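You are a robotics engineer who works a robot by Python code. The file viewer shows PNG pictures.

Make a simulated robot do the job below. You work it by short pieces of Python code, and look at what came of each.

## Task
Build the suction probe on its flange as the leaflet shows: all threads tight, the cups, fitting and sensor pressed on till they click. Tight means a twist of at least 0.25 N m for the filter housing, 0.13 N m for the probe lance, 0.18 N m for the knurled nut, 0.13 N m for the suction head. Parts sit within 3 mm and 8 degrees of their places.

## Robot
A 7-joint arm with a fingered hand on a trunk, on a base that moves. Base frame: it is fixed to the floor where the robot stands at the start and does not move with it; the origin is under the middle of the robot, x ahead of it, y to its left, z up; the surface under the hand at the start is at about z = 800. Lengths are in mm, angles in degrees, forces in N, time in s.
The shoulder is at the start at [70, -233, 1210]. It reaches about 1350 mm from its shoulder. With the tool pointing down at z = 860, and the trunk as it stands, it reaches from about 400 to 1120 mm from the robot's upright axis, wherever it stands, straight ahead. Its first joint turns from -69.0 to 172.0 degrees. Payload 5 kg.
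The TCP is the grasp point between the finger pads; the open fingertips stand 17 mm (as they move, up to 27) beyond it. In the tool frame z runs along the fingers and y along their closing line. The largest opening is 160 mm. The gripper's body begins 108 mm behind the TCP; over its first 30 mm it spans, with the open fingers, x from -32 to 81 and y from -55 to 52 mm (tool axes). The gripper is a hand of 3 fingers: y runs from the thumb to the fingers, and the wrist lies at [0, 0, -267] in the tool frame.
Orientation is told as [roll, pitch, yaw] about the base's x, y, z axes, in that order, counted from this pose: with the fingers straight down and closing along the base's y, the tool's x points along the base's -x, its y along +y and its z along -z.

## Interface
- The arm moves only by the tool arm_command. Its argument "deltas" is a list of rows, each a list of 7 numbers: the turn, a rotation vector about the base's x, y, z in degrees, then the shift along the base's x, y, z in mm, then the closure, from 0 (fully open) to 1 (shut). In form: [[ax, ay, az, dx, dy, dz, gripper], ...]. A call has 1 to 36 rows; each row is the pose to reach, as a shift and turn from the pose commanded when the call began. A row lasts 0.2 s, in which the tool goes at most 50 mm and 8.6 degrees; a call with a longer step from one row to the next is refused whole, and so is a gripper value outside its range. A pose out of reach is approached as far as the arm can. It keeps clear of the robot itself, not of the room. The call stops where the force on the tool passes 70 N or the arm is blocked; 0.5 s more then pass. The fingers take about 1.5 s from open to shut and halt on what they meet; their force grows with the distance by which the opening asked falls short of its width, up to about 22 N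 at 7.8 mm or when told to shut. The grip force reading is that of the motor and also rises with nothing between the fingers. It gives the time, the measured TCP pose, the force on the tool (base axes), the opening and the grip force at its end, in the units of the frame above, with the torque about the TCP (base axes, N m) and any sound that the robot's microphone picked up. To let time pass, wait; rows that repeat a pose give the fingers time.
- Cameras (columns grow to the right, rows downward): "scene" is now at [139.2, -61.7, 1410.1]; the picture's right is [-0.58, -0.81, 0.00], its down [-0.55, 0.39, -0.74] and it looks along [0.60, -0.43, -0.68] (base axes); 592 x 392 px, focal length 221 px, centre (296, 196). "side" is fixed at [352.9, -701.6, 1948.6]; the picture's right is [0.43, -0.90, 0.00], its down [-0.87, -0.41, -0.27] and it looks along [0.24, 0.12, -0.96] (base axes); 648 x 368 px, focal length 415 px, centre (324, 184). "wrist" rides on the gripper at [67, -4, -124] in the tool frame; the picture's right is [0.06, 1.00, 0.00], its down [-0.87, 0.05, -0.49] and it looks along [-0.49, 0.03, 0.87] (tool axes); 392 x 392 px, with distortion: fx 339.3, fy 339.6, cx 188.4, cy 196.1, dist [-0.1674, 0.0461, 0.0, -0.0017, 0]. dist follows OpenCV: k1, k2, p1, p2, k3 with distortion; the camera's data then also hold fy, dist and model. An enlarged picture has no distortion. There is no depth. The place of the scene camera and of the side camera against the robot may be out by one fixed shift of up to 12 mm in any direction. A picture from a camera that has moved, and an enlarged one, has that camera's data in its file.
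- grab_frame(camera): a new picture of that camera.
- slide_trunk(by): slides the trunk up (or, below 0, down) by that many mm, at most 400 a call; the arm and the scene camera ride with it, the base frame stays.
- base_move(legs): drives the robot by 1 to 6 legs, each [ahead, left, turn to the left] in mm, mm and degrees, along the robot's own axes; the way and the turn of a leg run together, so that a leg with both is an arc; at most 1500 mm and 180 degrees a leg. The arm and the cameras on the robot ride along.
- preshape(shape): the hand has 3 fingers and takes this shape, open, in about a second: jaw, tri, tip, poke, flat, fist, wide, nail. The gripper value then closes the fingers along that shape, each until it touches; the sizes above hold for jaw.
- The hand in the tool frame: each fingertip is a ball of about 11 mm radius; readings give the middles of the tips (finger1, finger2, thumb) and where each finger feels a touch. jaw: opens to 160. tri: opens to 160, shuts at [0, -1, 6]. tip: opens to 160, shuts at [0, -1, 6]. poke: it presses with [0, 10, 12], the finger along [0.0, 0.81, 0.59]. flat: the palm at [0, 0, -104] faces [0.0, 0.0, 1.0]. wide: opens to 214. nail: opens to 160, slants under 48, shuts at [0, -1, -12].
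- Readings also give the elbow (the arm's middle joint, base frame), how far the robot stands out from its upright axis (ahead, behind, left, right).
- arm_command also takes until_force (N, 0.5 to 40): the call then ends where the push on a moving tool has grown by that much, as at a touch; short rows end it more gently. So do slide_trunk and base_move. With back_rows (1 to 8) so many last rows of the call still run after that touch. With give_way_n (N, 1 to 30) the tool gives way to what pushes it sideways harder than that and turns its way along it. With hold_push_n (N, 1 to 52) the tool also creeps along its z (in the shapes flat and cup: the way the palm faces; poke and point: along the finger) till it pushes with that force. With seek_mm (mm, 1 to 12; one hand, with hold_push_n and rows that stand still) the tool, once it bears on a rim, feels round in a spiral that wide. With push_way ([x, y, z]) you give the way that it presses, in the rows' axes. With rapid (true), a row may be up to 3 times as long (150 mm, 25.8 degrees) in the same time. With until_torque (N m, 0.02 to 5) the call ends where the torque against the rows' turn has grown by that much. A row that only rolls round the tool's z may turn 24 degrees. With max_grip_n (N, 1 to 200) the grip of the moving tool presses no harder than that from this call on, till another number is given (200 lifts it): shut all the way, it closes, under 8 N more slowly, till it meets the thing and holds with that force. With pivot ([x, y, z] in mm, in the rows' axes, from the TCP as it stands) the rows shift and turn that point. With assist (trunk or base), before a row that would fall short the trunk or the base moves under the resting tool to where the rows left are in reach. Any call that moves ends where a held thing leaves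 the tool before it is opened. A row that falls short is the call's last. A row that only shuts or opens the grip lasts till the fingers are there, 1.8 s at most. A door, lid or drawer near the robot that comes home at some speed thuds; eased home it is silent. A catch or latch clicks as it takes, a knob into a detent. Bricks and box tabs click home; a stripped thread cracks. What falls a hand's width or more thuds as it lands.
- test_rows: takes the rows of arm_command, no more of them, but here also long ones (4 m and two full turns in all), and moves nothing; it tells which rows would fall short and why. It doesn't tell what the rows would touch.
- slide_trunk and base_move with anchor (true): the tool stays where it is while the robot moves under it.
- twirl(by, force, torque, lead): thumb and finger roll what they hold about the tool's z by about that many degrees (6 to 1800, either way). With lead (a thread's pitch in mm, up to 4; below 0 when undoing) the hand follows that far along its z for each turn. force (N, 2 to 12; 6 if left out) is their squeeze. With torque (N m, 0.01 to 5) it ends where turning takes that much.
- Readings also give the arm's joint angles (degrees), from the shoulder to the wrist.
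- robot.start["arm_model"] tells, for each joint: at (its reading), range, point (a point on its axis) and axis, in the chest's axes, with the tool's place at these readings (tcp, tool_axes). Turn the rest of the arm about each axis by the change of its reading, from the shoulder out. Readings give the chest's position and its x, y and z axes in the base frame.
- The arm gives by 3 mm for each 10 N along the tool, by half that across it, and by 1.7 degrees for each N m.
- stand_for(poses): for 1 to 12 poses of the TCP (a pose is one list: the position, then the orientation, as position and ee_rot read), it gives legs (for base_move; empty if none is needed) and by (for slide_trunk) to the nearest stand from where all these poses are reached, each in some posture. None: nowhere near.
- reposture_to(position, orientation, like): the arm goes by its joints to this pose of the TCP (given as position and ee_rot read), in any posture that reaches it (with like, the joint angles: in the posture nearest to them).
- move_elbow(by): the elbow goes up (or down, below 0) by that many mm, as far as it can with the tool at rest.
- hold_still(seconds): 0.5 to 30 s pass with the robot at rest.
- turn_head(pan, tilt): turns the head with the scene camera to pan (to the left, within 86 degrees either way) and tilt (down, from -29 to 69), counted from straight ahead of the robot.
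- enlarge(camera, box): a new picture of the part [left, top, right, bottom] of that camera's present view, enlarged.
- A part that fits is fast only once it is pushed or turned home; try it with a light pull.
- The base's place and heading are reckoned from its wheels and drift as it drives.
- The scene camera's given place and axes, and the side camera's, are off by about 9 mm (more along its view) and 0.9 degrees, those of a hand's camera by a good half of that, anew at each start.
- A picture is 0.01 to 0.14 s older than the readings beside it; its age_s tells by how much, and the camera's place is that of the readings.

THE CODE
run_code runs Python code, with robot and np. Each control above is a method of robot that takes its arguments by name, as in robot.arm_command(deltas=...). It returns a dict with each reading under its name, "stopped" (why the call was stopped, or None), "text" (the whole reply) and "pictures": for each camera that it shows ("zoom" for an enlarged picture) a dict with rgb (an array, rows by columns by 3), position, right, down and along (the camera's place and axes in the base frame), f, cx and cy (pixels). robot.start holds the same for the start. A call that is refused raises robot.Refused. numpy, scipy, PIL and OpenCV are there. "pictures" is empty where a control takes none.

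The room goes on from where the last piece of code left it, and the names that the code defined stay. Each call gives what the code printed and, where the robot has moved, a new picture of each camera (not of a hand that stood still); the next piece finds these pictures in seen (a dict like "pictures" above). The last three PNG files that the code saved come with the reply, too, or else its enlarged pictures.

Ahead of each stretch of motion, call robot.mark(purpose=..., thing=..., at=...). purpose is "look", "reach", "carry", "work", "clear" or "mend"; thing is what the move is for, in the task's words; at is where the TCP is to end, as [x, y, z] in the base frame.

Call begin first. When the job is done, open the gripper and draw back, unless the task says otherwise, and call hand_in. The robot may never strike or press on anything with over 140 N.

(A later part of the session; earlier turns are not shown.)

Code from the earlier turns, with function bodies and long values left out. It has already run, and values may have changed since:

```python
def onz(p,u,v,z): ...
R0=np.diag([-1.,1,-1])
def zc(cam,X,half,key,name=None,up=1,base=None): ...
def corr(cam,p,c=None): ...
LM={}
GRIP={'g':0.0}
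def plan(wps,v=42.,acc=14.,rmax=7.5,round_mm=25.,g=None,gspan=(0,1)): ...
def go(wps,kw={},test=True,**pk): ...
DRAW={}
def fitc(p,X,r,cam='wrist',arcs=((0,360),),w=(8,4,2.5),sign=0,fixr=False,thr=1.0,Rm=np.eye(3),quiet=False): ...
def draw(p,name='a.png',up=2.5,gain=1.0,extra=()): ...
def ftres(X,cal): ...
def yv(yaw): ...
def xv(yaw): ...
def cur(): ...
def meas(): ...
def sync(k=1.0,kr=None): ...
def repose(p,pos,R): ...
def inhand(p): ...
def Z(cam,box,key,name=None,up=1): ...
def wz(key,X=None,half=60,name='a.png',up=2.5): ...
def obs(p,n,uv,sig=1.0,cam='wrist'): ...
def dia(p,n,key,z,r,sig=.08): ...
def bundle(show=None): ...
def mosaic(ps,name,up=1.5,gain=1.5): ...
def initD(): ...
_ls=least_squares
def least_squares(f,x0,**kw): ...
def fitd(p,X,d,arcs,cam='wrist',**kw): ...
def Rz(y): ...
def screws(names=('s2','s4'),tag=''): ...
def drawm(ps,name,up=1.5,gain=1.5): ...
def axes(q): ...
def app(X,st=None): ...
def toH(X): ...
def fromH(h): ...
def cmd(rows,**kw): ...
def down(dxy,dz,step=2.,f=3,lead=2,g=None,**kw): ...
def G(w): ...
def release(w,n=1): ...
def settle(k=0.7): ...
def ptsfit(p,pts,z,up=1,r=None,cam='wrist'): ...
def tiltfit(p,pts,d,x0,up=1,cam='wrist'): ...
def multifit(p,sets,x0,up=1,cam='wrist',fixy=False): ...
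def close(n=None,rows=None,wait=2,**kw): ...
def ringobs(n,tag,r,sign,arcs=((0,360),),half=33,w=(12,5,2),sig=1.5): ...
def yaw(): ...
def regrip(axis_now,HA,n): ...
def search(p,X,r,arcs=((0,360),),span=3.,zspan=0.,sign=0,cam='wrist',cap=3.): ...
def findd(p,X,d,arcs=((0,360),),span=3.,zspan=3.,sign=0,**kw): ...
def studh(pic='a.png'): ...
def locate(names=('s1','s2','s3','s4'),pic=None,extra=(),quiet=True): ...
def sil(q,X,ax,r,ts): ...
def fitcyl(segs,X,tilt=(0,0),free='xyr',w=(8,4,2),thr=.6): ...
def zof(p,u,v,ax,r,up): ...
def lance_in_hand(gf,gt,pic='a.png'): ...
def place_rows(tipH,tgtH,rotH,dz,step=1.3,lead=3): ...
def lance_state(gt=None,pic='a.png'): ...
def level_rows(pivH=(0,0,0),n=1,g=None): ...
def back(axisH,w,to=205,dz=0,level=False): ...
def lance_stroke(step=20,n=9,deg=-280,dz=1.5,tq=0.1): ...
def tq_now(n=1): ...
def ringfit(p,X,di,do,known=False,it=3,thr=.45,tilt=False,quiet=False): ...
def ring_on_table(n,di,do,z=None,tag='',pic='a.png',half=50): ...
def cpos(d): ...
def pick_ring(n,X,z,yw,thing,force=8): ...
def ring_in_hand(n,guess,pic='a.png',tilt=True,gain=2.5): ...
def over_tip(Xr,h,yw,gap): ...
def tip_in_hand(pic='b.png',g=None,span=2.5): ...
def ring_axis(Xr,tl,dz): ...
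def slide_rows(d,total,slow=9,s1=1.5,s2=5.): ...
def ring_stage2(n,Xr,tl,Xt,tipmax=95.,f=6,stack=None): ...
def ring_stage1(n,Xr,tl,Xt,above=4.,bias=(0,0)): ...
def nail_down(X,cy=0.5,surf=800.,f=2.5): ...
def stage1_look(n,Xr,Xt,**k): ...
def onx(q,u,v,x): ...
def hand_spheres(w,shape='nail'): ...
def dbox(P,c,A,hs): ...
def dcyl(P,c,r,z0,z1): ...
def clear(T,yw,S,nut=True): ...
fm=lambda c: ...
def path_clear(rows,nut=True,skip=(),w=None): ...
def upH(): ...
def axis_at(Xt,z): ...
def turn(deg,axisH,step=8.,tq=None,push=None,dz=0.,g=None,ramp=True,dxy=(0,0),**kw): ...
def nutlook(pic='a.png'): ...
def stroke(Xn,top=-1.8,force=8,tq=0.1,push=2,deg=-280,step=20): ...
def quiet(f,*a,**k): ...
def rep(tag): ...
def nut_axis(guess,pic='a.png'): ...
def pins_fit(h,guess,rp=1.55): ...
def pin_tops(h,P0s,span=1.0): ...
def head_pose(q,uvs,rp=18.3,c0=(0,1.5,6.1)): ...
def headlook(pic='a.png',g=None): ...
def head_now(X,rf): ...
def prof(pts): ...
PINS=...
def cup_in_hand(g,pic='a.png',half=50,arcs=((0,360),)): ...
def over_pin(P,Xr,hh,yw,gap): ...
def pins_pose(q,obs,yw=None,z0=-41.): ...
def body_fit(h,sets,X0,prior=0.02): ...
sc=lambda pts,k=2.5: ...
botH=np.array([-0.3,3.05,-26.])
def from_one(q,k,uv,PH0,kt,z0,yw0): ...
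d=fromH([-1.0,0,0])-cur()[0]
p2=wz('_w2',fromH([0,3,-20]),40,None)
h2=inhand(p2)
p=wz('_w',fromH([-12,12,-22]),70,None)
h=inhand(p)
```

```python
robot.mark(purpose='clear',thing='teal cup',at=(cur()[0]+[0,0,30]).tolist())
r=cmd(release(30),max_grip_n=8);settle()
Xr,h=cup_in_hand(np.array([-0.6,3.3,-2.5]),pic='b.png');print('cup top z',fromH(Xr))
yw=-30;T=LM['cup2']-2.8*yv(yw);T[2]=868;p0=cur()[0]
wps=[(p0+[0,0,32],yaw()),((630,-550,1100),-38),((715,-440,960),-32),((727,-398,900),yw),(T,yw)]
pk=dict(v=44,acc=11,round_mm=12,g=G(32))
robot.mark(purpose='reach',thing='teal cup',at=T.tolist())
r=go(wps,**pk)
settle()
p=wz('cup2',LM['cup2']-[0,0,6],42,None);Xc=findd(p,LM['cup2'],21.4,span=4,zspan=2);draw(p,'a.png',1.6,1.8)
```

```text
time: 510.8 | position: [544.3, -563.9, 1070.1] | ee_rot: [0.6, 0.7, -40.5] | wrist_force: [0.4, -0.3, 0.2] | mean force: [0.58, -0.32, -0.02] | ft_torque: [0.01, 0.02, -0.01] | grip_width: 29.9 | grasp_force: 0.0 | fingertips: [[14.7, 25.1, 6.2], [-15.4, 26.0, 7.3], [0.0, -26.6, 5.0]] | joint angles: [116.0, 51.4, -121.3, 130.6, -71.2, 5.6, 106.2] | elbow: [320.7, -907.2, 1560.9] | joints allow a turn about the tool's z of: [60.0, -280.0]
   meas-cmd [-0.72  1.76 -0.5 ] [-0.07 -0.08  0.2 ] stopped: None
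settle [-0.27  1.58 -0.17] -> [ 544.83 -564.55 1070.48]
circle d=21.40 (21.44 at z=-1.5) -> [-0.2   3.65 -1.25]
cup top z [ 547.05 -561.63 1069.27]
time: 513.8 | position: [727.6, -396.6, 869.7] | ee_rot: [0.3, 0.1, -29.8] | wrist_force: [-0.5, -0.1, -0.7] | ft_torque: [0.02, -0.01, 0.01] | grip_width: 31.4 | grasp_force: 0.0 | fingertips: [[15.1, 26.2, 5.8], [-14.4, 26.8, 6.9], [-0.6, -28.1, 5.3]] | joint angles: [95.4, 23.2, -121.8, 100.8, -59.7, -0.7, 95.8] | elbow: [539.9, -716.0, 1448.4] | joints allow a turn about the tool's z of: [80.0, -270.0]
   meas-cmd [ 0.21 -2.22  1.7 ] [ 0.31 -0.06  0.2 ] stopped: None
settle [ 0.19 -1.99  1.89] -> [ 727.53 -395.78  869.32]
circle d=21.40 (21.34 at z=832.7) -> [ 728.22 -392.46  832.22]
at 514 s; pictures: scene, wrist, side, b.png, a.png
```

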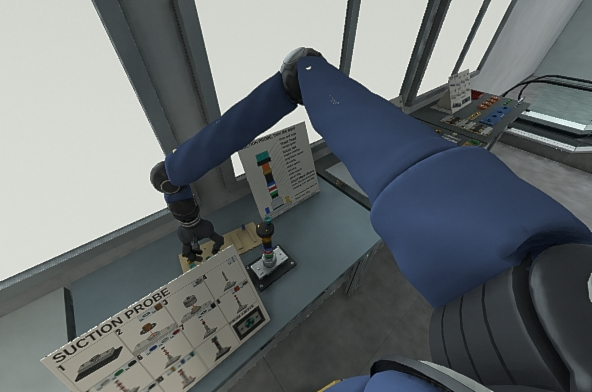

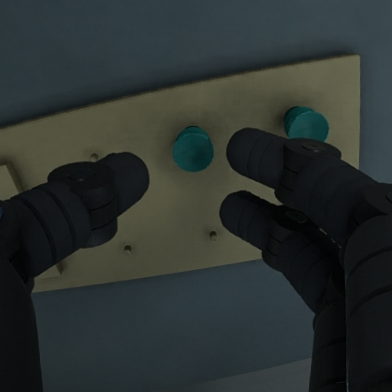

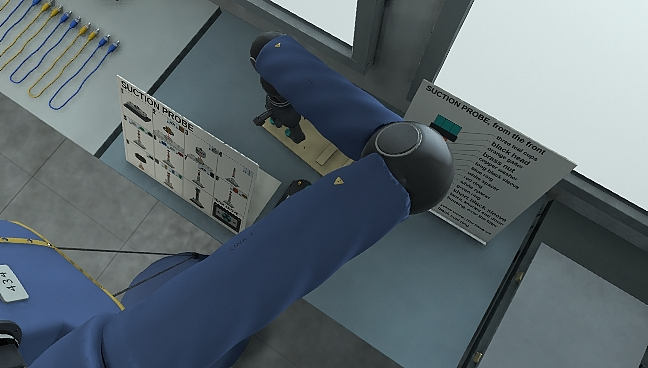

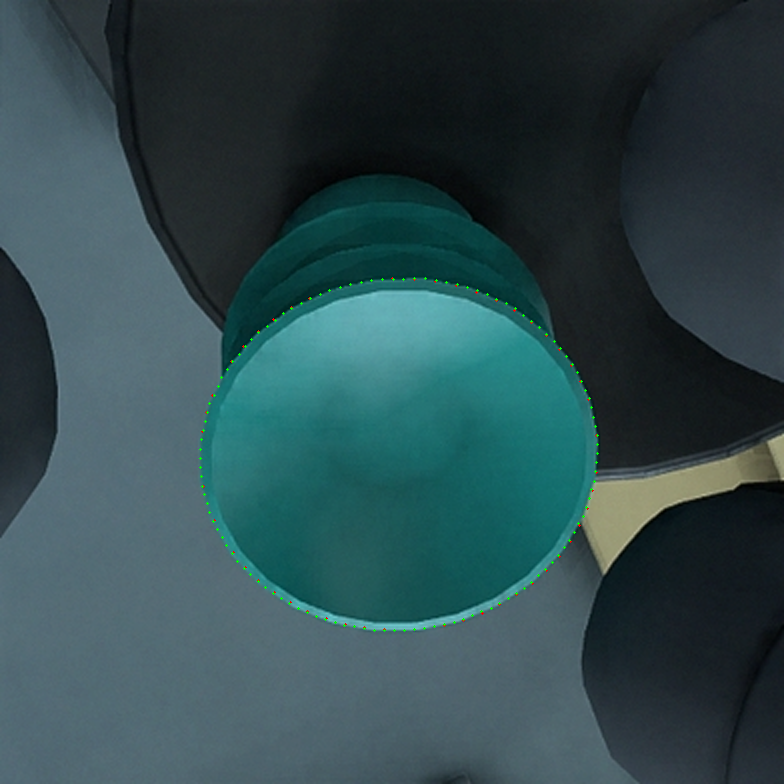

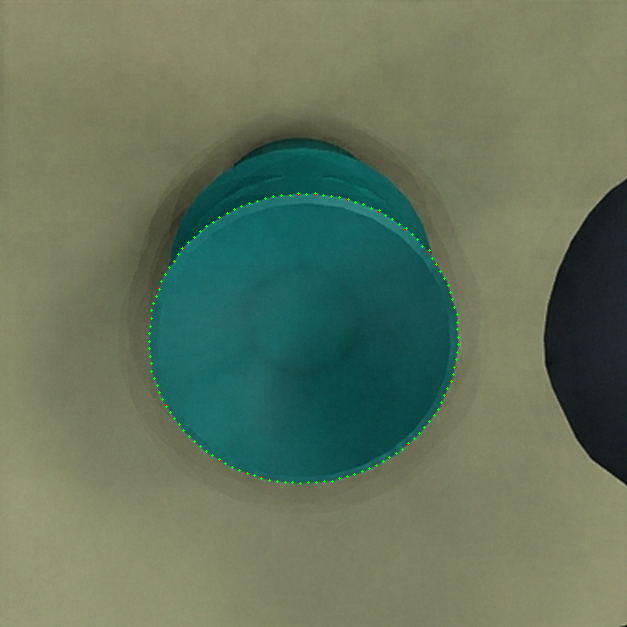

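```python
T=Xc-3.0*yv(yaw())+[0,-0.7,0];T[2]=835.3
r=go([(T,yaw())],v=14,acc=6,g=G(28))
settle()
Xr,h=cup_in_hand(toH(Xc),pic=None);DRAW.clear()
assert np.abs(Xr[:2]-[-0.3,3]).max()<3
d=fromH([Xr[0]+0.3,Xr[1]-3.2,0])-cur()[0]
r=close(8,[[0,0,0,d[0],d[1],float(np.clip(Xr[2]+2,-2,2)),GRIP['g']]],wait=3)
Xr,h=cup_in_hand(np.array([-0.3,3.3,-2]))
```

```text
time: 515.0 | position: [726.5, -393.9, 835.8] | ee_rot: [0.4, 0.0, -29.8] | wrist_force: [-0.2, -0.4, 0.0] | ft_torque: [0.01, 0.03, 0.0] | grip_width: 28.0 | grasp_force: 0.0 | fingertips: [[15.0, 24.7, 6.0], [-15.0, 25.3, 7.3], [-0.2, -26.4, 5.3]] | joint angles: [92.8, 22.4, -122.8, 98.9, -57.9, -2.4, 94.8] | elbow: [545.4, -709.5, 1428.0] | joints allow a turn about the tool's z of: [80.0, -270.0]
   meas-cmd [-0.22  1.86  0.5 ] [ 0.35 -0.2   0.2 ] stopped: None
settle [-0.22  1.58  0.45] -> [ 726.57 -394.66  835.61]
circle d=21.40 (21.48 at z=-4.4) -> [ 1.02  2.45 -3.89]
time: 516.8 | position: [727.8, -395.6, 832.9] | ee_rot: [0.3, -0.1, -29.8] | wrist_force: [0.1, -0.4, -0.1] | mean force: [-0.36, 0.04, -0.25] | ft_torque: [-0.02, 0.01, -0.02] | grip_width: 8.6 | grasp_force: 5.6 | fingertips: [[14.7, 16.0, 5.6], [-14.9, 10.6, 6.2], [-0.2, -15.7, 3.2]] | touch: [[7.6, 10.7, 5.4], [-9.4, 6.9, 4.9], [0.4, -6.3, 4.0]] | joint angles: [92.7, 22.4, -122.9, 98.6, -57.8, -2.4, 94.6] | elbow: [545.5, -708.5, 1423.3] | joints allow a turn about the tool's z of: [80.0, -270.0]
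   meas-cmd [ 0.46  0.37 -0.82] [ 0.21 -0.24  0.2 ] stopped: None
circle d=21.40 (21.53 at z=-1.0) -> [-1.23  3.8  -0.25]
at 517 s; pictures: scene, wrist, side, a.png
```

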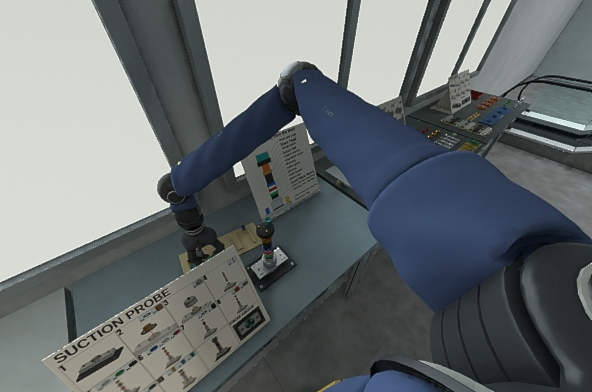

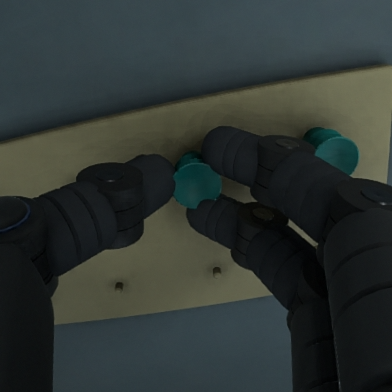

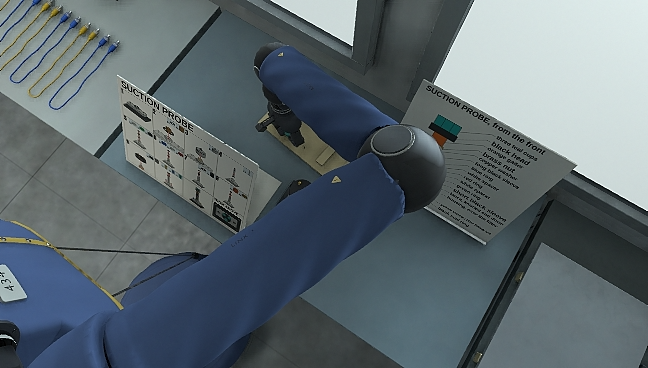

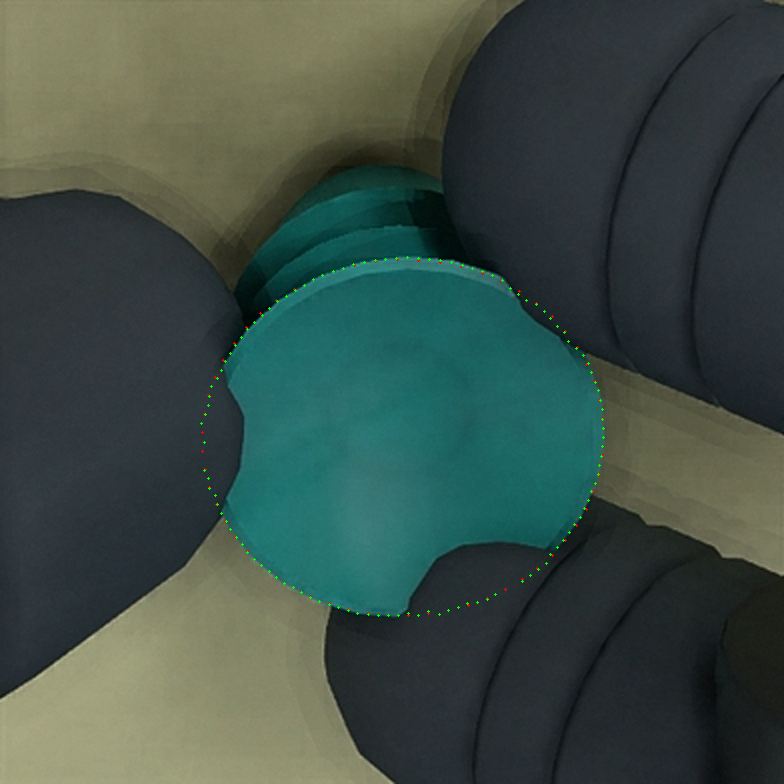

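```python
T=over_pin(PINS['B'],np.array([-0.6,3.3,-1.]),24.2,yaw(),14);p0=cur()[0];yw=yaw()
robot.mark(purpose='carry',thing='teal cup',at=(T-[0,0,22]).tolist())
r=cmd([[0,0,0,0,0,z,1.0] for z in (3,8,15)],until_force=6)
if not r['stopped']:
    r=go([(p0+[0,0,70],yw),((680,-490,1070),yw),((610,-535,1122),yw),(T+[10,0,28],yw),(T,yw)],v=44,acc=11,round_mm=14)
    settle()
    p=wz('_w',fromH([5,3,-30]),75,None);h=inhand(p);draw(h,'a.png',2.5,2.)
    p2=wz('_w2',fromH([0,3,-20]),40,None);h2=inhand(p2);draw(h2,'b.png',2.5,2.2)
```

```text
time: 517.9 | position: [725.9, -395.4, 848.8] | ee_rot: [0.3, -0.1, -29.8] | wrist_force: [-0.1, 0.0, 0.0] | ft_torque: [0.0, -0.03, -0.02] | grip_width: 7.9 | grasp_force: 5.8 | fingertips: [[14.7, 16.0, 5.6], [-15.3, 12.8, 5.3], [-0.7, -17.0, 5.2]] | touch: [[7.8, 11.3, 5.9], [-9.4, 9.0, 6.5], [-0.3, -5.6, 4.3]] | joint angles: [93.6, 22.9, -122.3, 99.6, -58.7, -2.0, 95.0] | elbow: [541.2, -712.6, 1434.5] | joints allow a turn about the tool's z of: [80.0, -270.0]
   meas-cmd [-1.44  0.57  0.08] [ 0.21 -0.24  0.2 ] stopped: None
time: 521.2 | position: [525.6, -539.9, 1090.7] | ee_rot: [0.3, -0.1, -29.8] | wrist_force: [-0.5, -0.2, 0.2] | ft_torque: [0.0, -0.02, 0.0] | grip_width: 8.8 | grasp_force: 6.2 | fingertips: [[14.6, 15.4, 6.2], [-15.3, 12.8, 5.3], [-0.1, -16.2, 4.6]] | touch: [[8.0, 11.0, 5.5], [-8.4, 8.1, 6.1], [0.4, -6.3, 3.8]] | joint angles: [117.5, 49.9, -119.6, 134.5, -72.1, 6.5, 100.8] | elbow: [326.9, -896.0, 1576.5] | joints allow a turn about the tool's z of: [70.0, -270.0]
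   meas-cmd [-0.01  1.54 -1.1 ] [ 0.21 -0.24  0.2 ] stopped: None
settle [ 0.1   0.71 -0.77] -> [ 525.68 -540.94 1091.26]
at 521 s; pictures: scene, wrist, side, a.png, b.png
```

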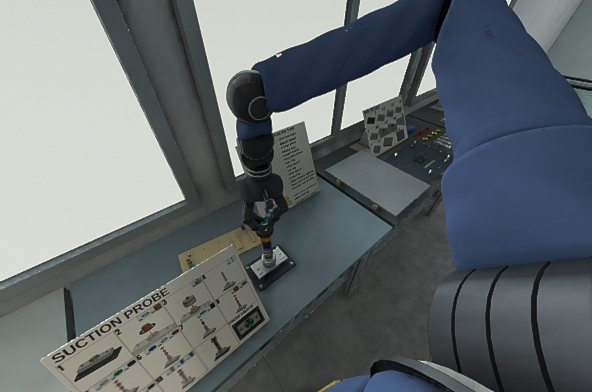

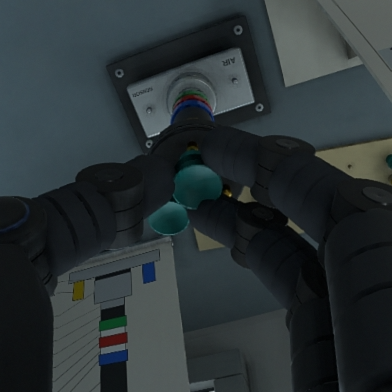

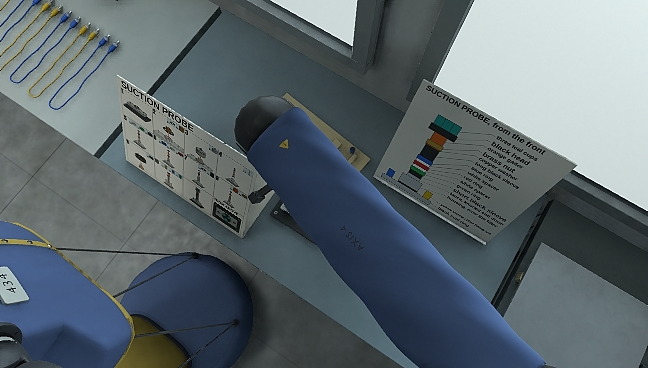

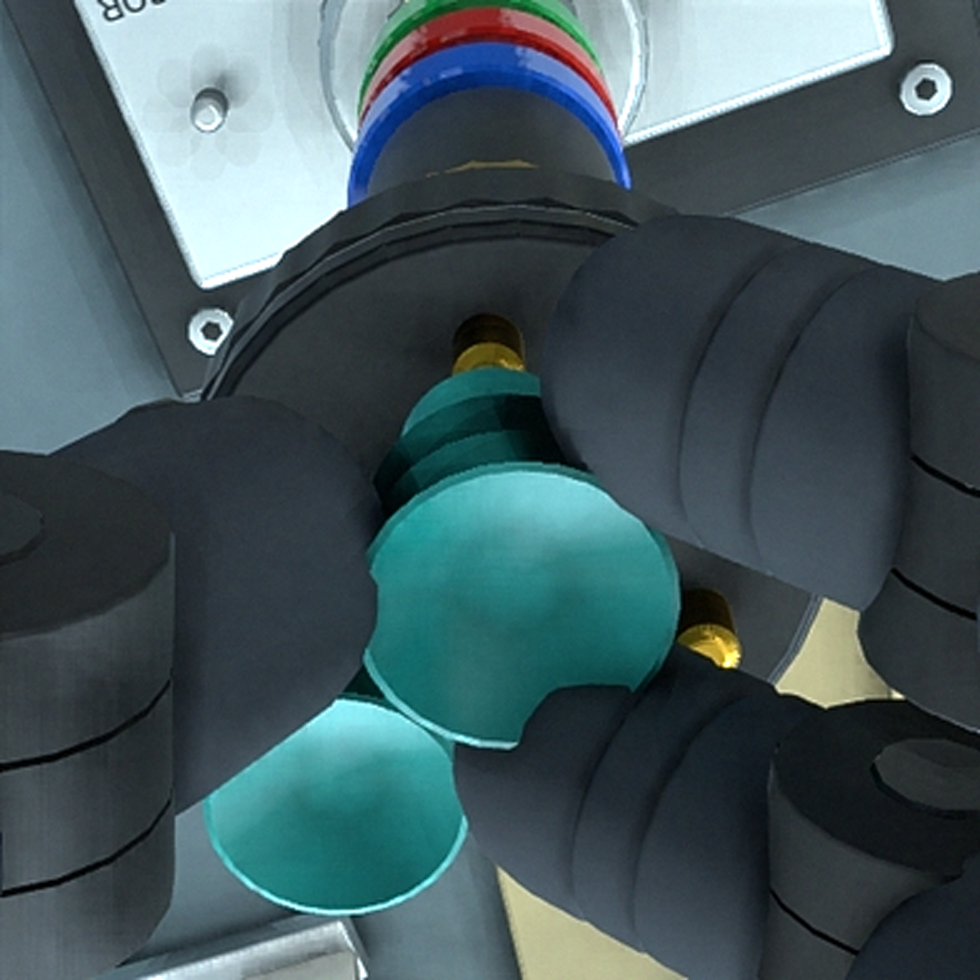

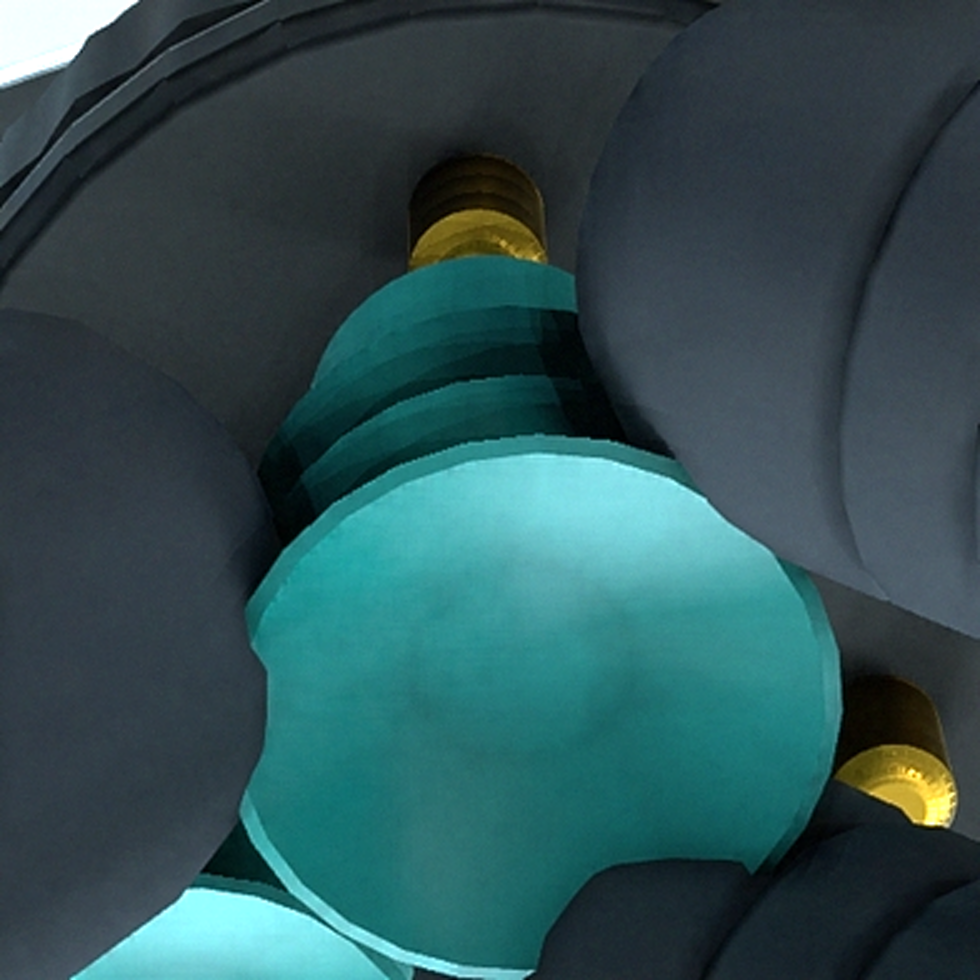

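```python
Xr,tl=body_fit(h2,[(0,21.4,sc([(545,435),(440,450),(330,505),(260,590),(660,457),(842,690),(820,590),(820,810),(300,905),(400,960),(490,978)])),(24.2,13.8,sc([(480,255),(410,271),(350,318),(318,370),(560,268)]))],np.array([-0.5,3.5,-1]))
botH=ring_axis(Xr,tl,-24.2);print('bottom',botH)
def level_circle(h,pts,z,d_):
    q=corr('wrist',h);P=[onz(q,*uv,z) for uv in pts];c=np.mean(P,0)
    s=_ls(lambda x:[np.hypot(p_[0]-x[0],p_[1]-x[1])-d_/2 for p_ in P],c[:2]+[d_/3,0]);return np.r_[s.x,z],np.abs(s.fun).max()
z0=1052.6-cur()[0][2];print(z0)
Bs=level_circle(h2,sc([(478,209),(432,227),(412,255),(528,228),(546,255)]),z0-1.3,6.3);Bb=level_circle(h2,sc([(478,153),(425,176),(532,176),(410,205),(544,205)]),z0-8.0,6.3);print(Bs,Bb)
As=level_circle(h2,sc([(897,744),(850,763),(945,772),(957,800)]),z0-1.3,6.3);print(As,'A-B expected',Rz(29.8)@(PINS['A']-PINS['B']))
g=Bs[0]+Rz(29.8)@(PINS['C']-PINS['B']);g[2]=z0+16.7;print('cup C expected',g)
arcsC=((-95,75),)
Cc=search(h,g,10.7,arcs=arcsC,span=2,cap=3);Cc,rC,_=fitc(h,Cc,10.7,arcs=arcsC,w=(3,2),fixr=True,sign=-1);draw(h,'a.png',2.5,2.)
```

```text
top [-0.61  4.22 -0.4 ] tilt deg [1.2  3.24] res 0.13133157323448685
bottom [ -1.12   2.85 -24.6 ]
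-38.66348214109257
(array([ -0.69,   2.78, -39.96]), np.float64(0.08236571527446745)) (array([ -0.76,   2.78, -46.66]), np.float64(0.1268074093362408))
(array([ 23.72,  23.27, -39.96]), np.float64(0.16514367427477517)) A-B expected [24.28 20.37  0.  ]
cup C expected [ 29.12  -8.04 -21.96]
circle [ 29.56  -7.65 -21.96] d=21.40 n 57 med res 0.22
at 521 s; pictures: a.png
```

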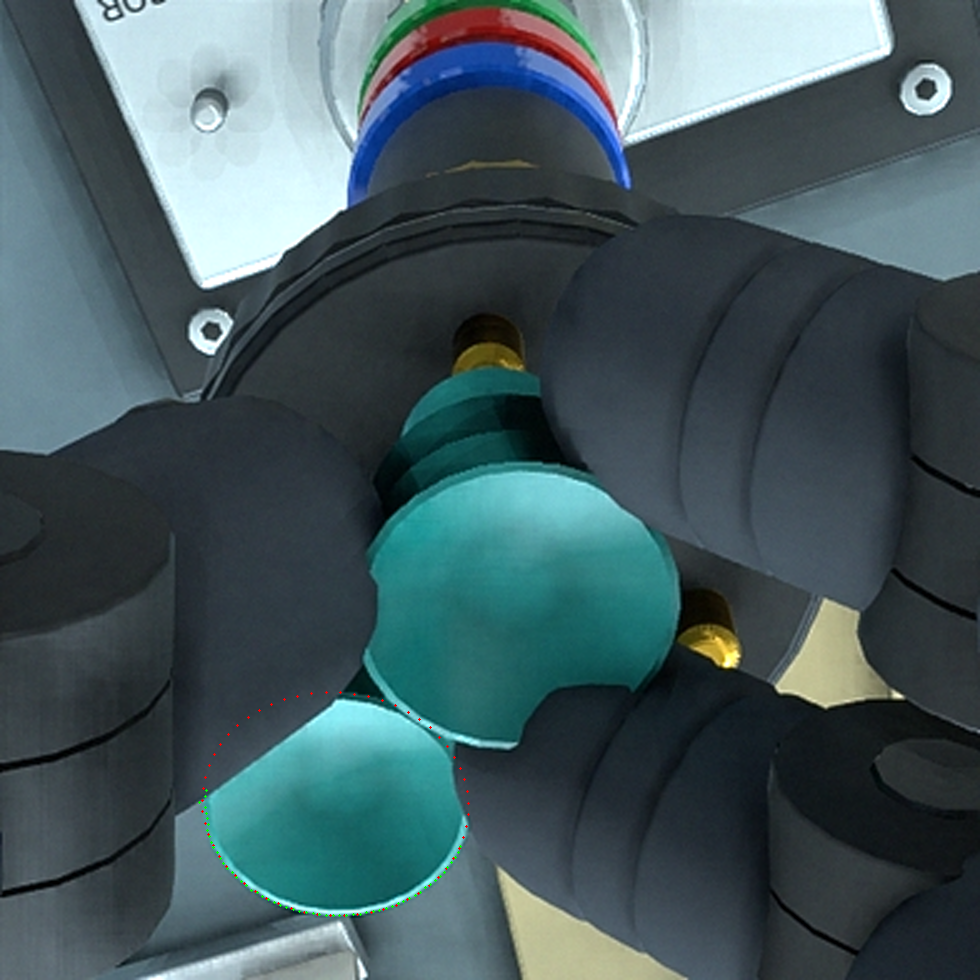

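```python
Pb=np.array([-0.7,2.78,z0]);vb=meas()[1]@R0@(Cc-Pb)
r=cmd(place_rows(botH,Pb,[3.0,-1.0,0],12,step=3.0,lead=3))
settle();A_=meas()[1]@R0;vH=A_.T@vb
Pg=toH(np.r_[fromH(botH)[:2],1052.6]);g=Pg+vH
p=wz('_w',fromH([8,0,-20]),75,None);h=inhand(p);Rm=A_.T@Rz(yaw())
Cc2=search(h,g,10.7,arcs=arcsC,span=2.5,cap=3);Cc2,rC,_=fitc(h,Cc2,10.7,arcs=arcsC,w=(3,2),fixr=True,sign=-1,Rm=Rm)
Pn=Cc2-vH;print('pin',Pn,'offset (base)',A_@(Pn-botH));draw(h,'a.png',2.5,2.)
```

```text
time: 522.3 | position: [524.9, -541.1, 1079.1] | ee_rot: [3.5, -1.2, -29.9] | wrist_force: [0.5, 0.8, 0.3] | ft_torque: [-0.02, 0.01, -0.02] | grip_width: 8.8 | grasp_force: 6.0 | fingertips: [[14.6, 15.4, 6.2], [-15.3, 12.8, 5.3], [-0.1, -16.2, 4.6]] | touch: [[8.0, 11.1, 5.3], [-8.9, 8.4, 6.1], [0.1, -6.1, 4.2]] | joint angles: [116.7, 52.2, -120.4, 135.5, -69.6, 3.2, 99.7] | elbow: [313.3, -912.4, 1564.7] | joints allow a turn about the tool's z of: [70.0, -270.0]
   meas-cmd [-0.09  1.01  0.  ] [ 0.33 -0.42  0.14] stopped: None
settle [-0.18  0.55  0.78] -> [ 524.87 -541.73 1079.64]
circle [ 28.79  -7.35 -10.58] d=21.40 n 52 med res 0.16
pin [ -1.8    2.11 -27.25] offset (base) [-0.83 -0.19 -2.7 ]
at 522 s; pictures: scene, wrist, side, a.png
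```

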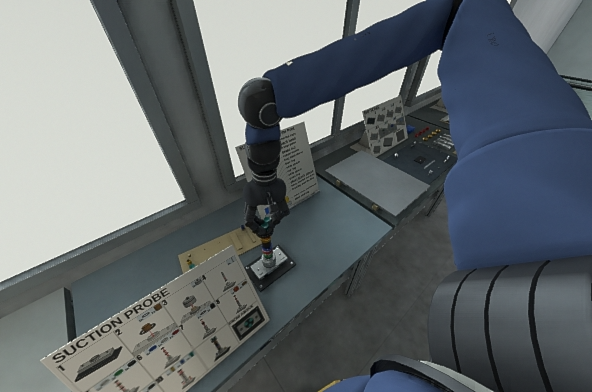

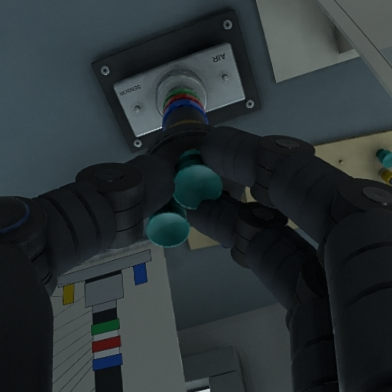

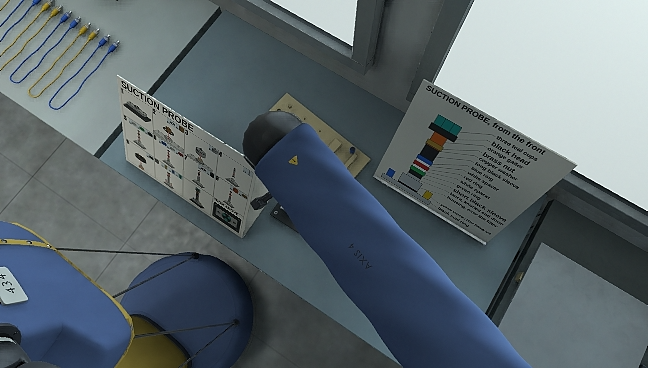

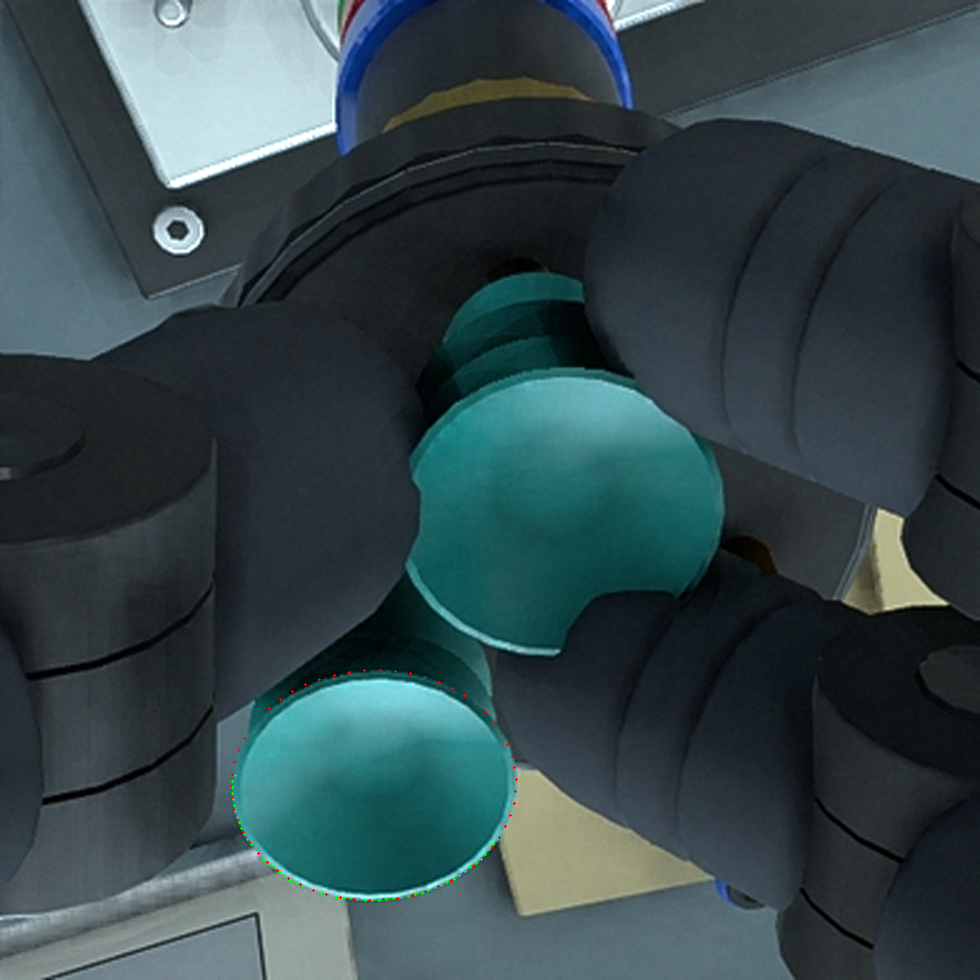

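```python
import inspect
print(cur(), meas(), yaw(), GRIP)
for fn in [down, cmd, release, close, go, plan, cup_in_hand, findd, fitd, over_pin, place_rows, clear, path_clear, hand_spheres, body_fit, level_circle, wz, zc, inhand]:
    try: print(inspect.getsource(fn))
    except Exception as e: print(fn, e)
```

```text
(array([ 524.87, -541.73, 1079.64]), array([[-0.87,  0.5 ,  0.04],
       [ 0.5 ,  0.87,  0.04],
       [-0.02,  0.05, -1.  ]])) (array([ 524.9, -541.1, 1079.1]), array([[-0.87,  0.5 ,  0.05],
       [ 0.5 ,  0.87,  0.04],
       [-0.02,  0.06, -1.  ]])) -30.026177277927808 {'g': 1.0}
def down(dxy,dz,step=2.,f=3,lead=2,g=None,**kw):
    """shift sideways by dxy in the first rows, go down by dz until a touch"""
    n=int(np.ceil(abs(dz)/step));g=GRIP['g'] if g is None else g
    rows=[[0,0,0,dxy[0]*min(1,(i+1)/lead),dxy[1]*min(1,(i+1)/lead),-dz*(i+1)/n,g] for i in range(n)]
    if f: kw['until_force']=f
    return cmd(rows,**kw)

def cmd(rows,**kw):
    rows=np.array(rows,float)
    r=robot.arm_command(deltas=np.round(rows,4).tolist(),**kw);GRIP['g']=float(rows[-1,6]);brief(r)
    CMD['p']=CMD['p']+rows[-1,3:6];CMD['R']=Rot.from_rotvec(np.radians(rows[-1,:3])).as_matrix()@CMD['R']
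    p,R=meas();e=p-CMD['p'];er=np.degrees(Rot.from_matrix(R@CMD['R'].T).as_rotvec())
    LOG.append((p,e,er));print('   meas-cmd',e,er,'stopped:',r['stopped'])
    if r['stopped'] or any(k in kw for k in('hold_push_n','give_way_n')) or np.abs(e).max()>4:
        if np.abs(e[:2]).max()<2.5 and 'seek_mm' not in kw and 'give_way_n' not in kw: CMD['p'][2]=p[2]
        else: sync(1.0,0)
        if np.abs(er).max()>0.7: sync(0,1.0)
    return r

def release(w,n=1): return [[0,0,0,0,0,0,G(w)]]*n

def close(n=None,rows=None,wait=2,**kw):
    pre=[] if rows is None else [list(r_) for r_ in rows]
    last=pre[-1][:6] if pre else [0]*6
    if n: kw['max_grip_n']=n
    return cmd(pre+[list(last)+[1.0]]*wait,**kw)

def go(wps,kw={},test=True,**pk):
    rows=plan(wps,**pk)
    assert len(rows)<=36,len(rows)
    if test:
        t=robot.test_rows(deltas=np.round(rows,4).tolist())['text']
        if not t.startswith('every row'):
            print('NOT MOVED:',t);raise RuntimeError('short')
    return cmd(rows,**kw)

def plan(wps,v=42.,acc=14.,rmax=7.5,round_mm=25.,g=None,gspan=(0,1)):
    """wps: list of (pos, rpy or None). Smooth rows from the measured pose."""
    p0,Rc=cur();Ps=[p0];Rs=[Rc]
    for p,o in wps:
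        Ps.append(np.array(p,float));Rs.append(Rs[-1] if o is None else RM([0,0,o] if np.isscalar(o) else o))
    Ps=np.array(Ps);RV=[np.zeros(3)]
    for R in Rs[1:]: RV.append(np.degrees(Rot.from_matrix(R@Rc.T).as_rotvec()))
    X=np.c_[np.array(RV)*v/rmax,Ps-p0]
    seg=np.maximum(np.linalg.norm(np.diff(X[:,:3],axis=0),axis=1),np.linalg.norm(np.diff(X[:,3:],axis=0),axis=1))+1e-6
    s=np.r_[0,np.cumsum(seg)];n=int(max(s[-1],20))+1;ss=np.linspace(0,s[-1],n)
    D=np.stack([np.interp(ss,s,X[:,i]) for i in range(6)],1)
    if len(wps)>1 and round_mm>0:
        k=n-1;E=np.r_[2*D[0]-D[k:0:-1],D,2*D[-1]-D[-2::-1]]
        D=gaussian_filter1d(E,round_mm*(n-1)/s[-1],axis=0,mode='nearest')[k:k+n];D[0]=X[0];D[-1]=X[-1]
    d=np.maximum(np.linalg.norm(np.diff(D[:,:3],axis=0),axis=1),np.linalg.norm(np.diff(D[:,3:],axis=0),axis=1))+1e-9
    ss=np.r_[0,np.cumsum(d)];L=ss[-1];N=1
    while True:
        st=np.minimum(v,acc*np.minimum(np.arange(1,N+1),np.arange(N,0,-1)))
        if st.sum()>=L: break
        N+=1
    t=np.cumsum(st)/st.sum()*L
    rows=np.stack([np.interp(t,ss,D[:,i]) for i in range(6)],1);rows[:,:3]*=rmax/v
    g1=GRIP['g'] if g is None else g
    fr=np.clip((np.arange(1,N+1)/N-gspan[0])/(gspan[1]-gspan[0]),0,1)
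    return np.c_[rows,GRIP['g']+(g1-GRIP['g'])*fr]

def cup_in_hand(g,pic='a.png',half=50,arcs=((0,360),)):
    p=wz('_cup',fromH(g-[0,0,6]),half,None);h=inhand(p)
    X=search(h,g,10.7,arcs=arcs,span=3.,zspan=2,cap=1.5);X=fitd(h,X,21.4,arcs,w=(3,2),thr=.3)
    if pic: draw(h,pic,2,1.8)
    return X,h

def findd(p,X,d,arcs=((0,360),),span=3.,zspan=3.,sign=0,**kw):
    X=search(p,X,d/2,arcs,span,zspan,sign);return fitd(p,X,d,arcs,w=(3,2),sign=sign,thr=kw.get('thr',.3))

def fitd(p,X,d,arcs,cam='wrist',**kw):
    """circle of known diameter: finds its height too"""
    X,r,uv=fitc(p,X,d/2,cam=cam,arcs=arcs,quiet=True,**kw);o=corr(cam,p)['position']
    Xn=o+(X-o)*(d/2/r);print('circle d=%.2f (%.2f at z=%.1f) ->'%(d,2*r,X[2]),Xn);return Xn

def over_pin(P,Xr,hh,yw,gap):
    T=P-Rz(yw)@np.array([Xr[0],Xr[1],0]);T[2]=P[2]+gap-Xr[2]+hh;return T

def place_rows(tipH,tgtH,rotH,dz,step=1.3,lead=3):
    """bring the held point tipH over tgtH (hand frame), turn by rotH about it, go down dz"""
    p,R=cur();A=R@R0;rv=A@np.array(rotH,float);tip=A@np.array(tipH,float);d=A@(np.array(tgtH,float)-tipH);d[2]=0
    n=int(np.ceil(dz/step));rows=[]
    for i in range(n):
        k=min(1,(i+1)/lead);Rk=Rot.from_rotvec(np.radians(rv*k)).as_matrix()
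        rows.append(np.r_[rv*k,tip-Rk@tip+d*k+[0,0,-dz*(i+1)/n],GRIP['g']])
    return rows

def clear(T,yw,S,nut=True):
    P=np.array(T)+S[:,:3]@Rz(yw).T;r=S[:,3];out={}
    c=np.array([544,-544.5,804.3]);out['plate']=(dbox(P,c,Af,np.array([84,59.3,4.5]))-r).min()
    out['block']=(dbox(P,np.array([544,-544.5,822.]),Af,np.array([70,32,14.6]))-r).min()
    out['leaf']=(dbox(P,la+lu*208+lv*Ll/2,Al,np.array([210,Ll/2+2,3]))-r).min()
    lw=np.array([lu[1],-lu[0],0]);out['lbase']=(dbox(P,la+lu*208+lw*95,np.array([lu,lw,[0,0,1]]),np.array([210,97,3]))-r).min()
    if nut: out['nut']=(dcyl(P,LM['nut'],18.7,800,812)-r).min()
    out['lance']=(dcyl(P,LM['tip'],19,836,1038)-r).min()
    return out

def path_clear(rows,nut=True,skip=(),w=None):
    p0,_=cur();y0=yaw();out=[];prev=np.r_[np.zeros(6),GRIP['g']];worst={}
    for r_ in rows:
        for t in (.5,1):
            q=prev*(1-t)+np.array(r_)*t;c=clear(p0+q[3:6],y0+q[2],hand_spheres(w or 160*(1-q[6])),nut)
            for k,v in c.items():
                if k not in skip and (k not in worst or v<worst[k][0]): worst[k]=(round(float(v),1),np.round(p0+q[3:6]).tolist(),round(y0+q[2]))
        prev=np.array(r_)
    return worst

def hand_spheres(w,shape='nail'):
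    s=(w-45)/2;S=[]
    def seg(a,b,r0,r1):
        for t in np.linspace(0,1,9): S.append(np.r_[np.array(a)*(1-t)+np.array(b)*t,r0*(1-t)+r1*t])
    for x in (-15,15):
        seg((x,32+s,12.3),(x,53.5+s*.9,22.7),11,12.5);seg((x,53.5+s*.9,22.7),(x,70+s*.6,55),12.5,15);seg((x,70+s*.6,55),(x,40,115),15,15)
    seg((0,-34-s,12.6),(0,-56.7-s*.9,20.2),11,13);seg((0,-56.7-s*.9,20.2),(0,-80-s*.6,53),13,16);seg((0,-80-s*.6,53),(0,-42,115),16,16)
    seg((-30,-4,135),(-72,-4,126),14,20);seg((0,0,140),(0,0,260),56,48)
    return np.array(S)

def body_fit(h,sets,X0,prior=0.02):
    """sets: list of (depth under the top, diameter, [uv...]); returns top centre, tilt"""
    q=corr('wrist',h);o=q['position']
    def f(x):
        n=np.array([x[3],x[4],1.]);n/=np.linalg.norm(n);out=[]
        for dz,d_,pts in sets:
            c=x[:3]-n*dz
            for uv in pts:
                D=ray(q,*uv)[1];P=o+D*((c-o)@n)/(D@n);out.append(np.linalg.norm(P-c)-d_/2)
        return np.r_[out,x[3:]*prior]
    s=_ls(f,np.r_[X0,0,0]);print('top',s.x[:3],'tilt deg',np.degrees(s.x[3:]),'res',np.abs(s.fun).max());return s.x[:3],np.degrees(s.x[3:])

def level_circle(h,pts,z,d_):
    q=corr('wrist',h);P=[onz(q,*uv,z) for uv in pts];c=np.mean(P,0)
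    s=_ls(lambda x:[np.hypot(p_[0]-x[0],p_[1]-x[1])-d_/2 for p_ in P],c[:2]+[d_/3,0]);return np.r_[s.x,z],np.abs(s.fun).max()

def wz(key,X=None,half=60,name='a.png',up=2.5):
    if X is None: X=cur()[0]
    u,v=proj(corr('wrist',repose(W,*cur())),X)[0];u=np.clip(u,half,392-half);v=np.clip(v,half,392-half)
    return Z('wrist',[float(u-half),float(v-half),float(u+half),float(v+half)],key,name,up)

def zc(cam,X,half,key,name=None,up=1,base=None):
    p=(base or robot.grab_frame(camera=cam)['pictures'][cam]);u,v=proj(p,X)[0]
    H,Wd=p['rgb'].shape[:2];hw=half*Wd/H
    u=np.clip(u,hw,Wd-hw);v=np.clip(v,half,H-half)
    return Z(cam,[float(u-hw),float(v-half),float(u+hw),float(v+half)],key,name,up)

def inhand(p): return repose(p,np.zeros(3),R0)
at 522 s; pictures: none, as the robot has not moved
```

```python
robot.mark(purpose='work',thing='second cup',at=[524.1,-541.5,1067])
r=down((-0.7,-0.2),7,step=1,f=4)
p=wz('_c',fromH(botH),55,'a.png')
```

```text
time: 524.3 | position: [524.4, -543.1, 1074.8] | ee_rot: [3.5, -1.2, -29.9] | wrist_force: [-0.2, 2.0, 2.2] | ft_torque: [0.03, 0.03, -0.01] | grip_width: 7.7 | grasp_force: 8.0 | fingertips: [[14.6, 15.4, 6.2], [-15.2, 11.0, 6.4], [0.1, -15.6, 4.5]] | touch: [[8.5, 10.9, 6.1], [-8.9, 8.1, 4.5], [0.2, -5.9, 4.1]] | joint angles: [116.1, 52.6, -120.5, 135.4, -69.5, 2.7, 99.2] | elbow: [311.9, -913.0, 1562.5] | joints allow a turn about the tool's z of: [70.0, -270.0] | stopped in row 7: the force on the tool changed by as much as was asked; the commanded pose now lies on the row's line, as far along as the tool got
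   meas-cmd [ 0.23 -1.17  2.16] [ 0.33 -0.42  0.14] stopped: stopped in row 7: the force on the tool changed by as much as was asked; the commanded pose now lies on the row's line, as far along as the tool got
at 524 s; pictures: scene, wrist, side, a.png
```

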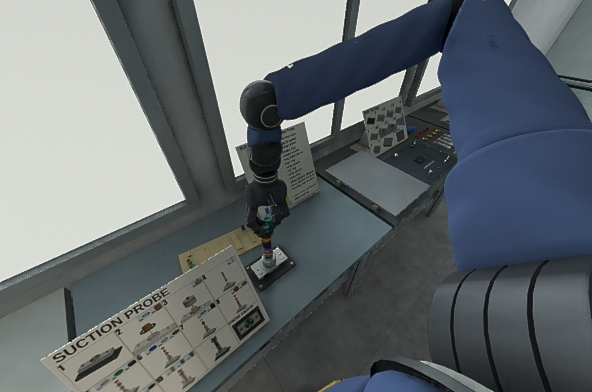

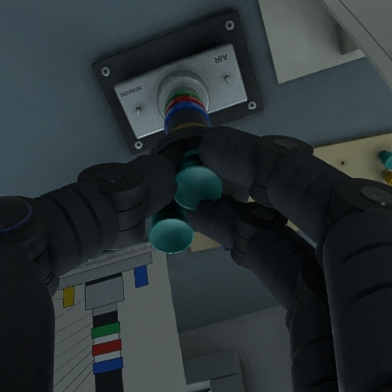

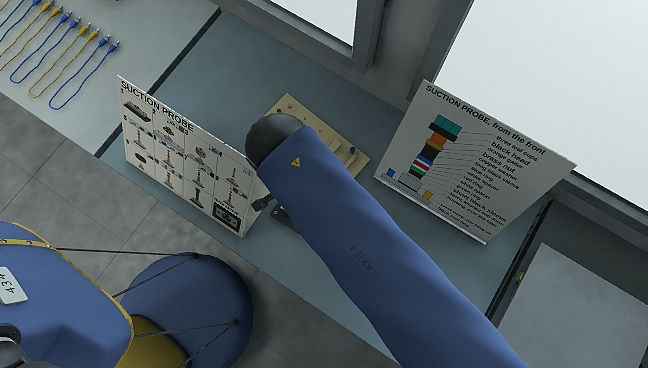

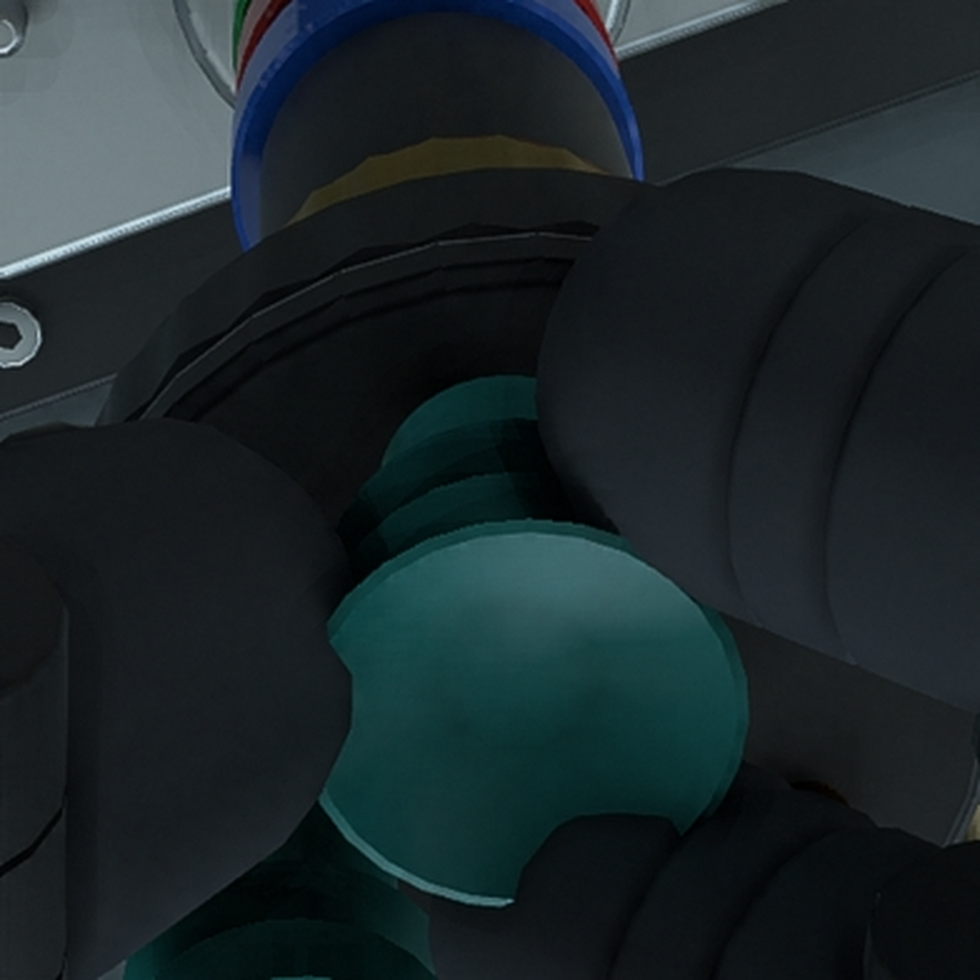

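```python
r=down((-0.2,1.3),8,step=0.9,f=11,max_grip_n=12)
print(r['text'][-400:])
p=wz('_c',fromH(botH),55,'a.png')
```

```text
time: 526.4 | position: [524.3, -542.6, 1071.6] | ee_rot: [3.5, -1.3, -29.9] | wrist_force: [-0.3, -0.6, 11.0] | ft_torque: [0.04, -0.01, 0.0] | grip_width: 8.0 | grasp_force: 12.4 | fingertips: [[15.6, 13.9, 4.2], [-15.2, 11.0, 6.4], [0.2, -13.8, 4.5]] | touch: [[7.9, 10.0, 5.1], [-10.1, 7.2, 5.3], [0.2, -4.6, 3.7]] | joint angles: [115.6, 52.3, -120.5, 135.3, -69.4, 2.1, 99.4] | elbow: [315.5, -906.5, 1560.9] | joints allow a turn about the tool's z of: [70.0, -270.0]
   meas-cmd [ 0.33 -1.97  4.8 ] [ 0.28 -0.51  0.14] stopped: None
.3, -69.4, 2.1, 99.4]
elbow: [315.5, -906.5, 1560.9]
joints allow a turn about the tool's z of: [70.0, -270.0]
trunk travel left (down, up): [-808.0, 132.0]
robot x, y, heading: [28.3, -192.2, -10.2]
stands out: [599.0, 280.0, 280.0, 758.0]
chest position: [28.4, -198.2, 1418.5]
chest axes: [[0.9846, -0.1746, -0.0029], [0.1747, 0.9846, 0.0044], [0.0021, -0.0049, 1.0]]
head pan, tilt: [-35.8, 42.3]
at 526 s; pictures: scene, wrist, side, a.png
```

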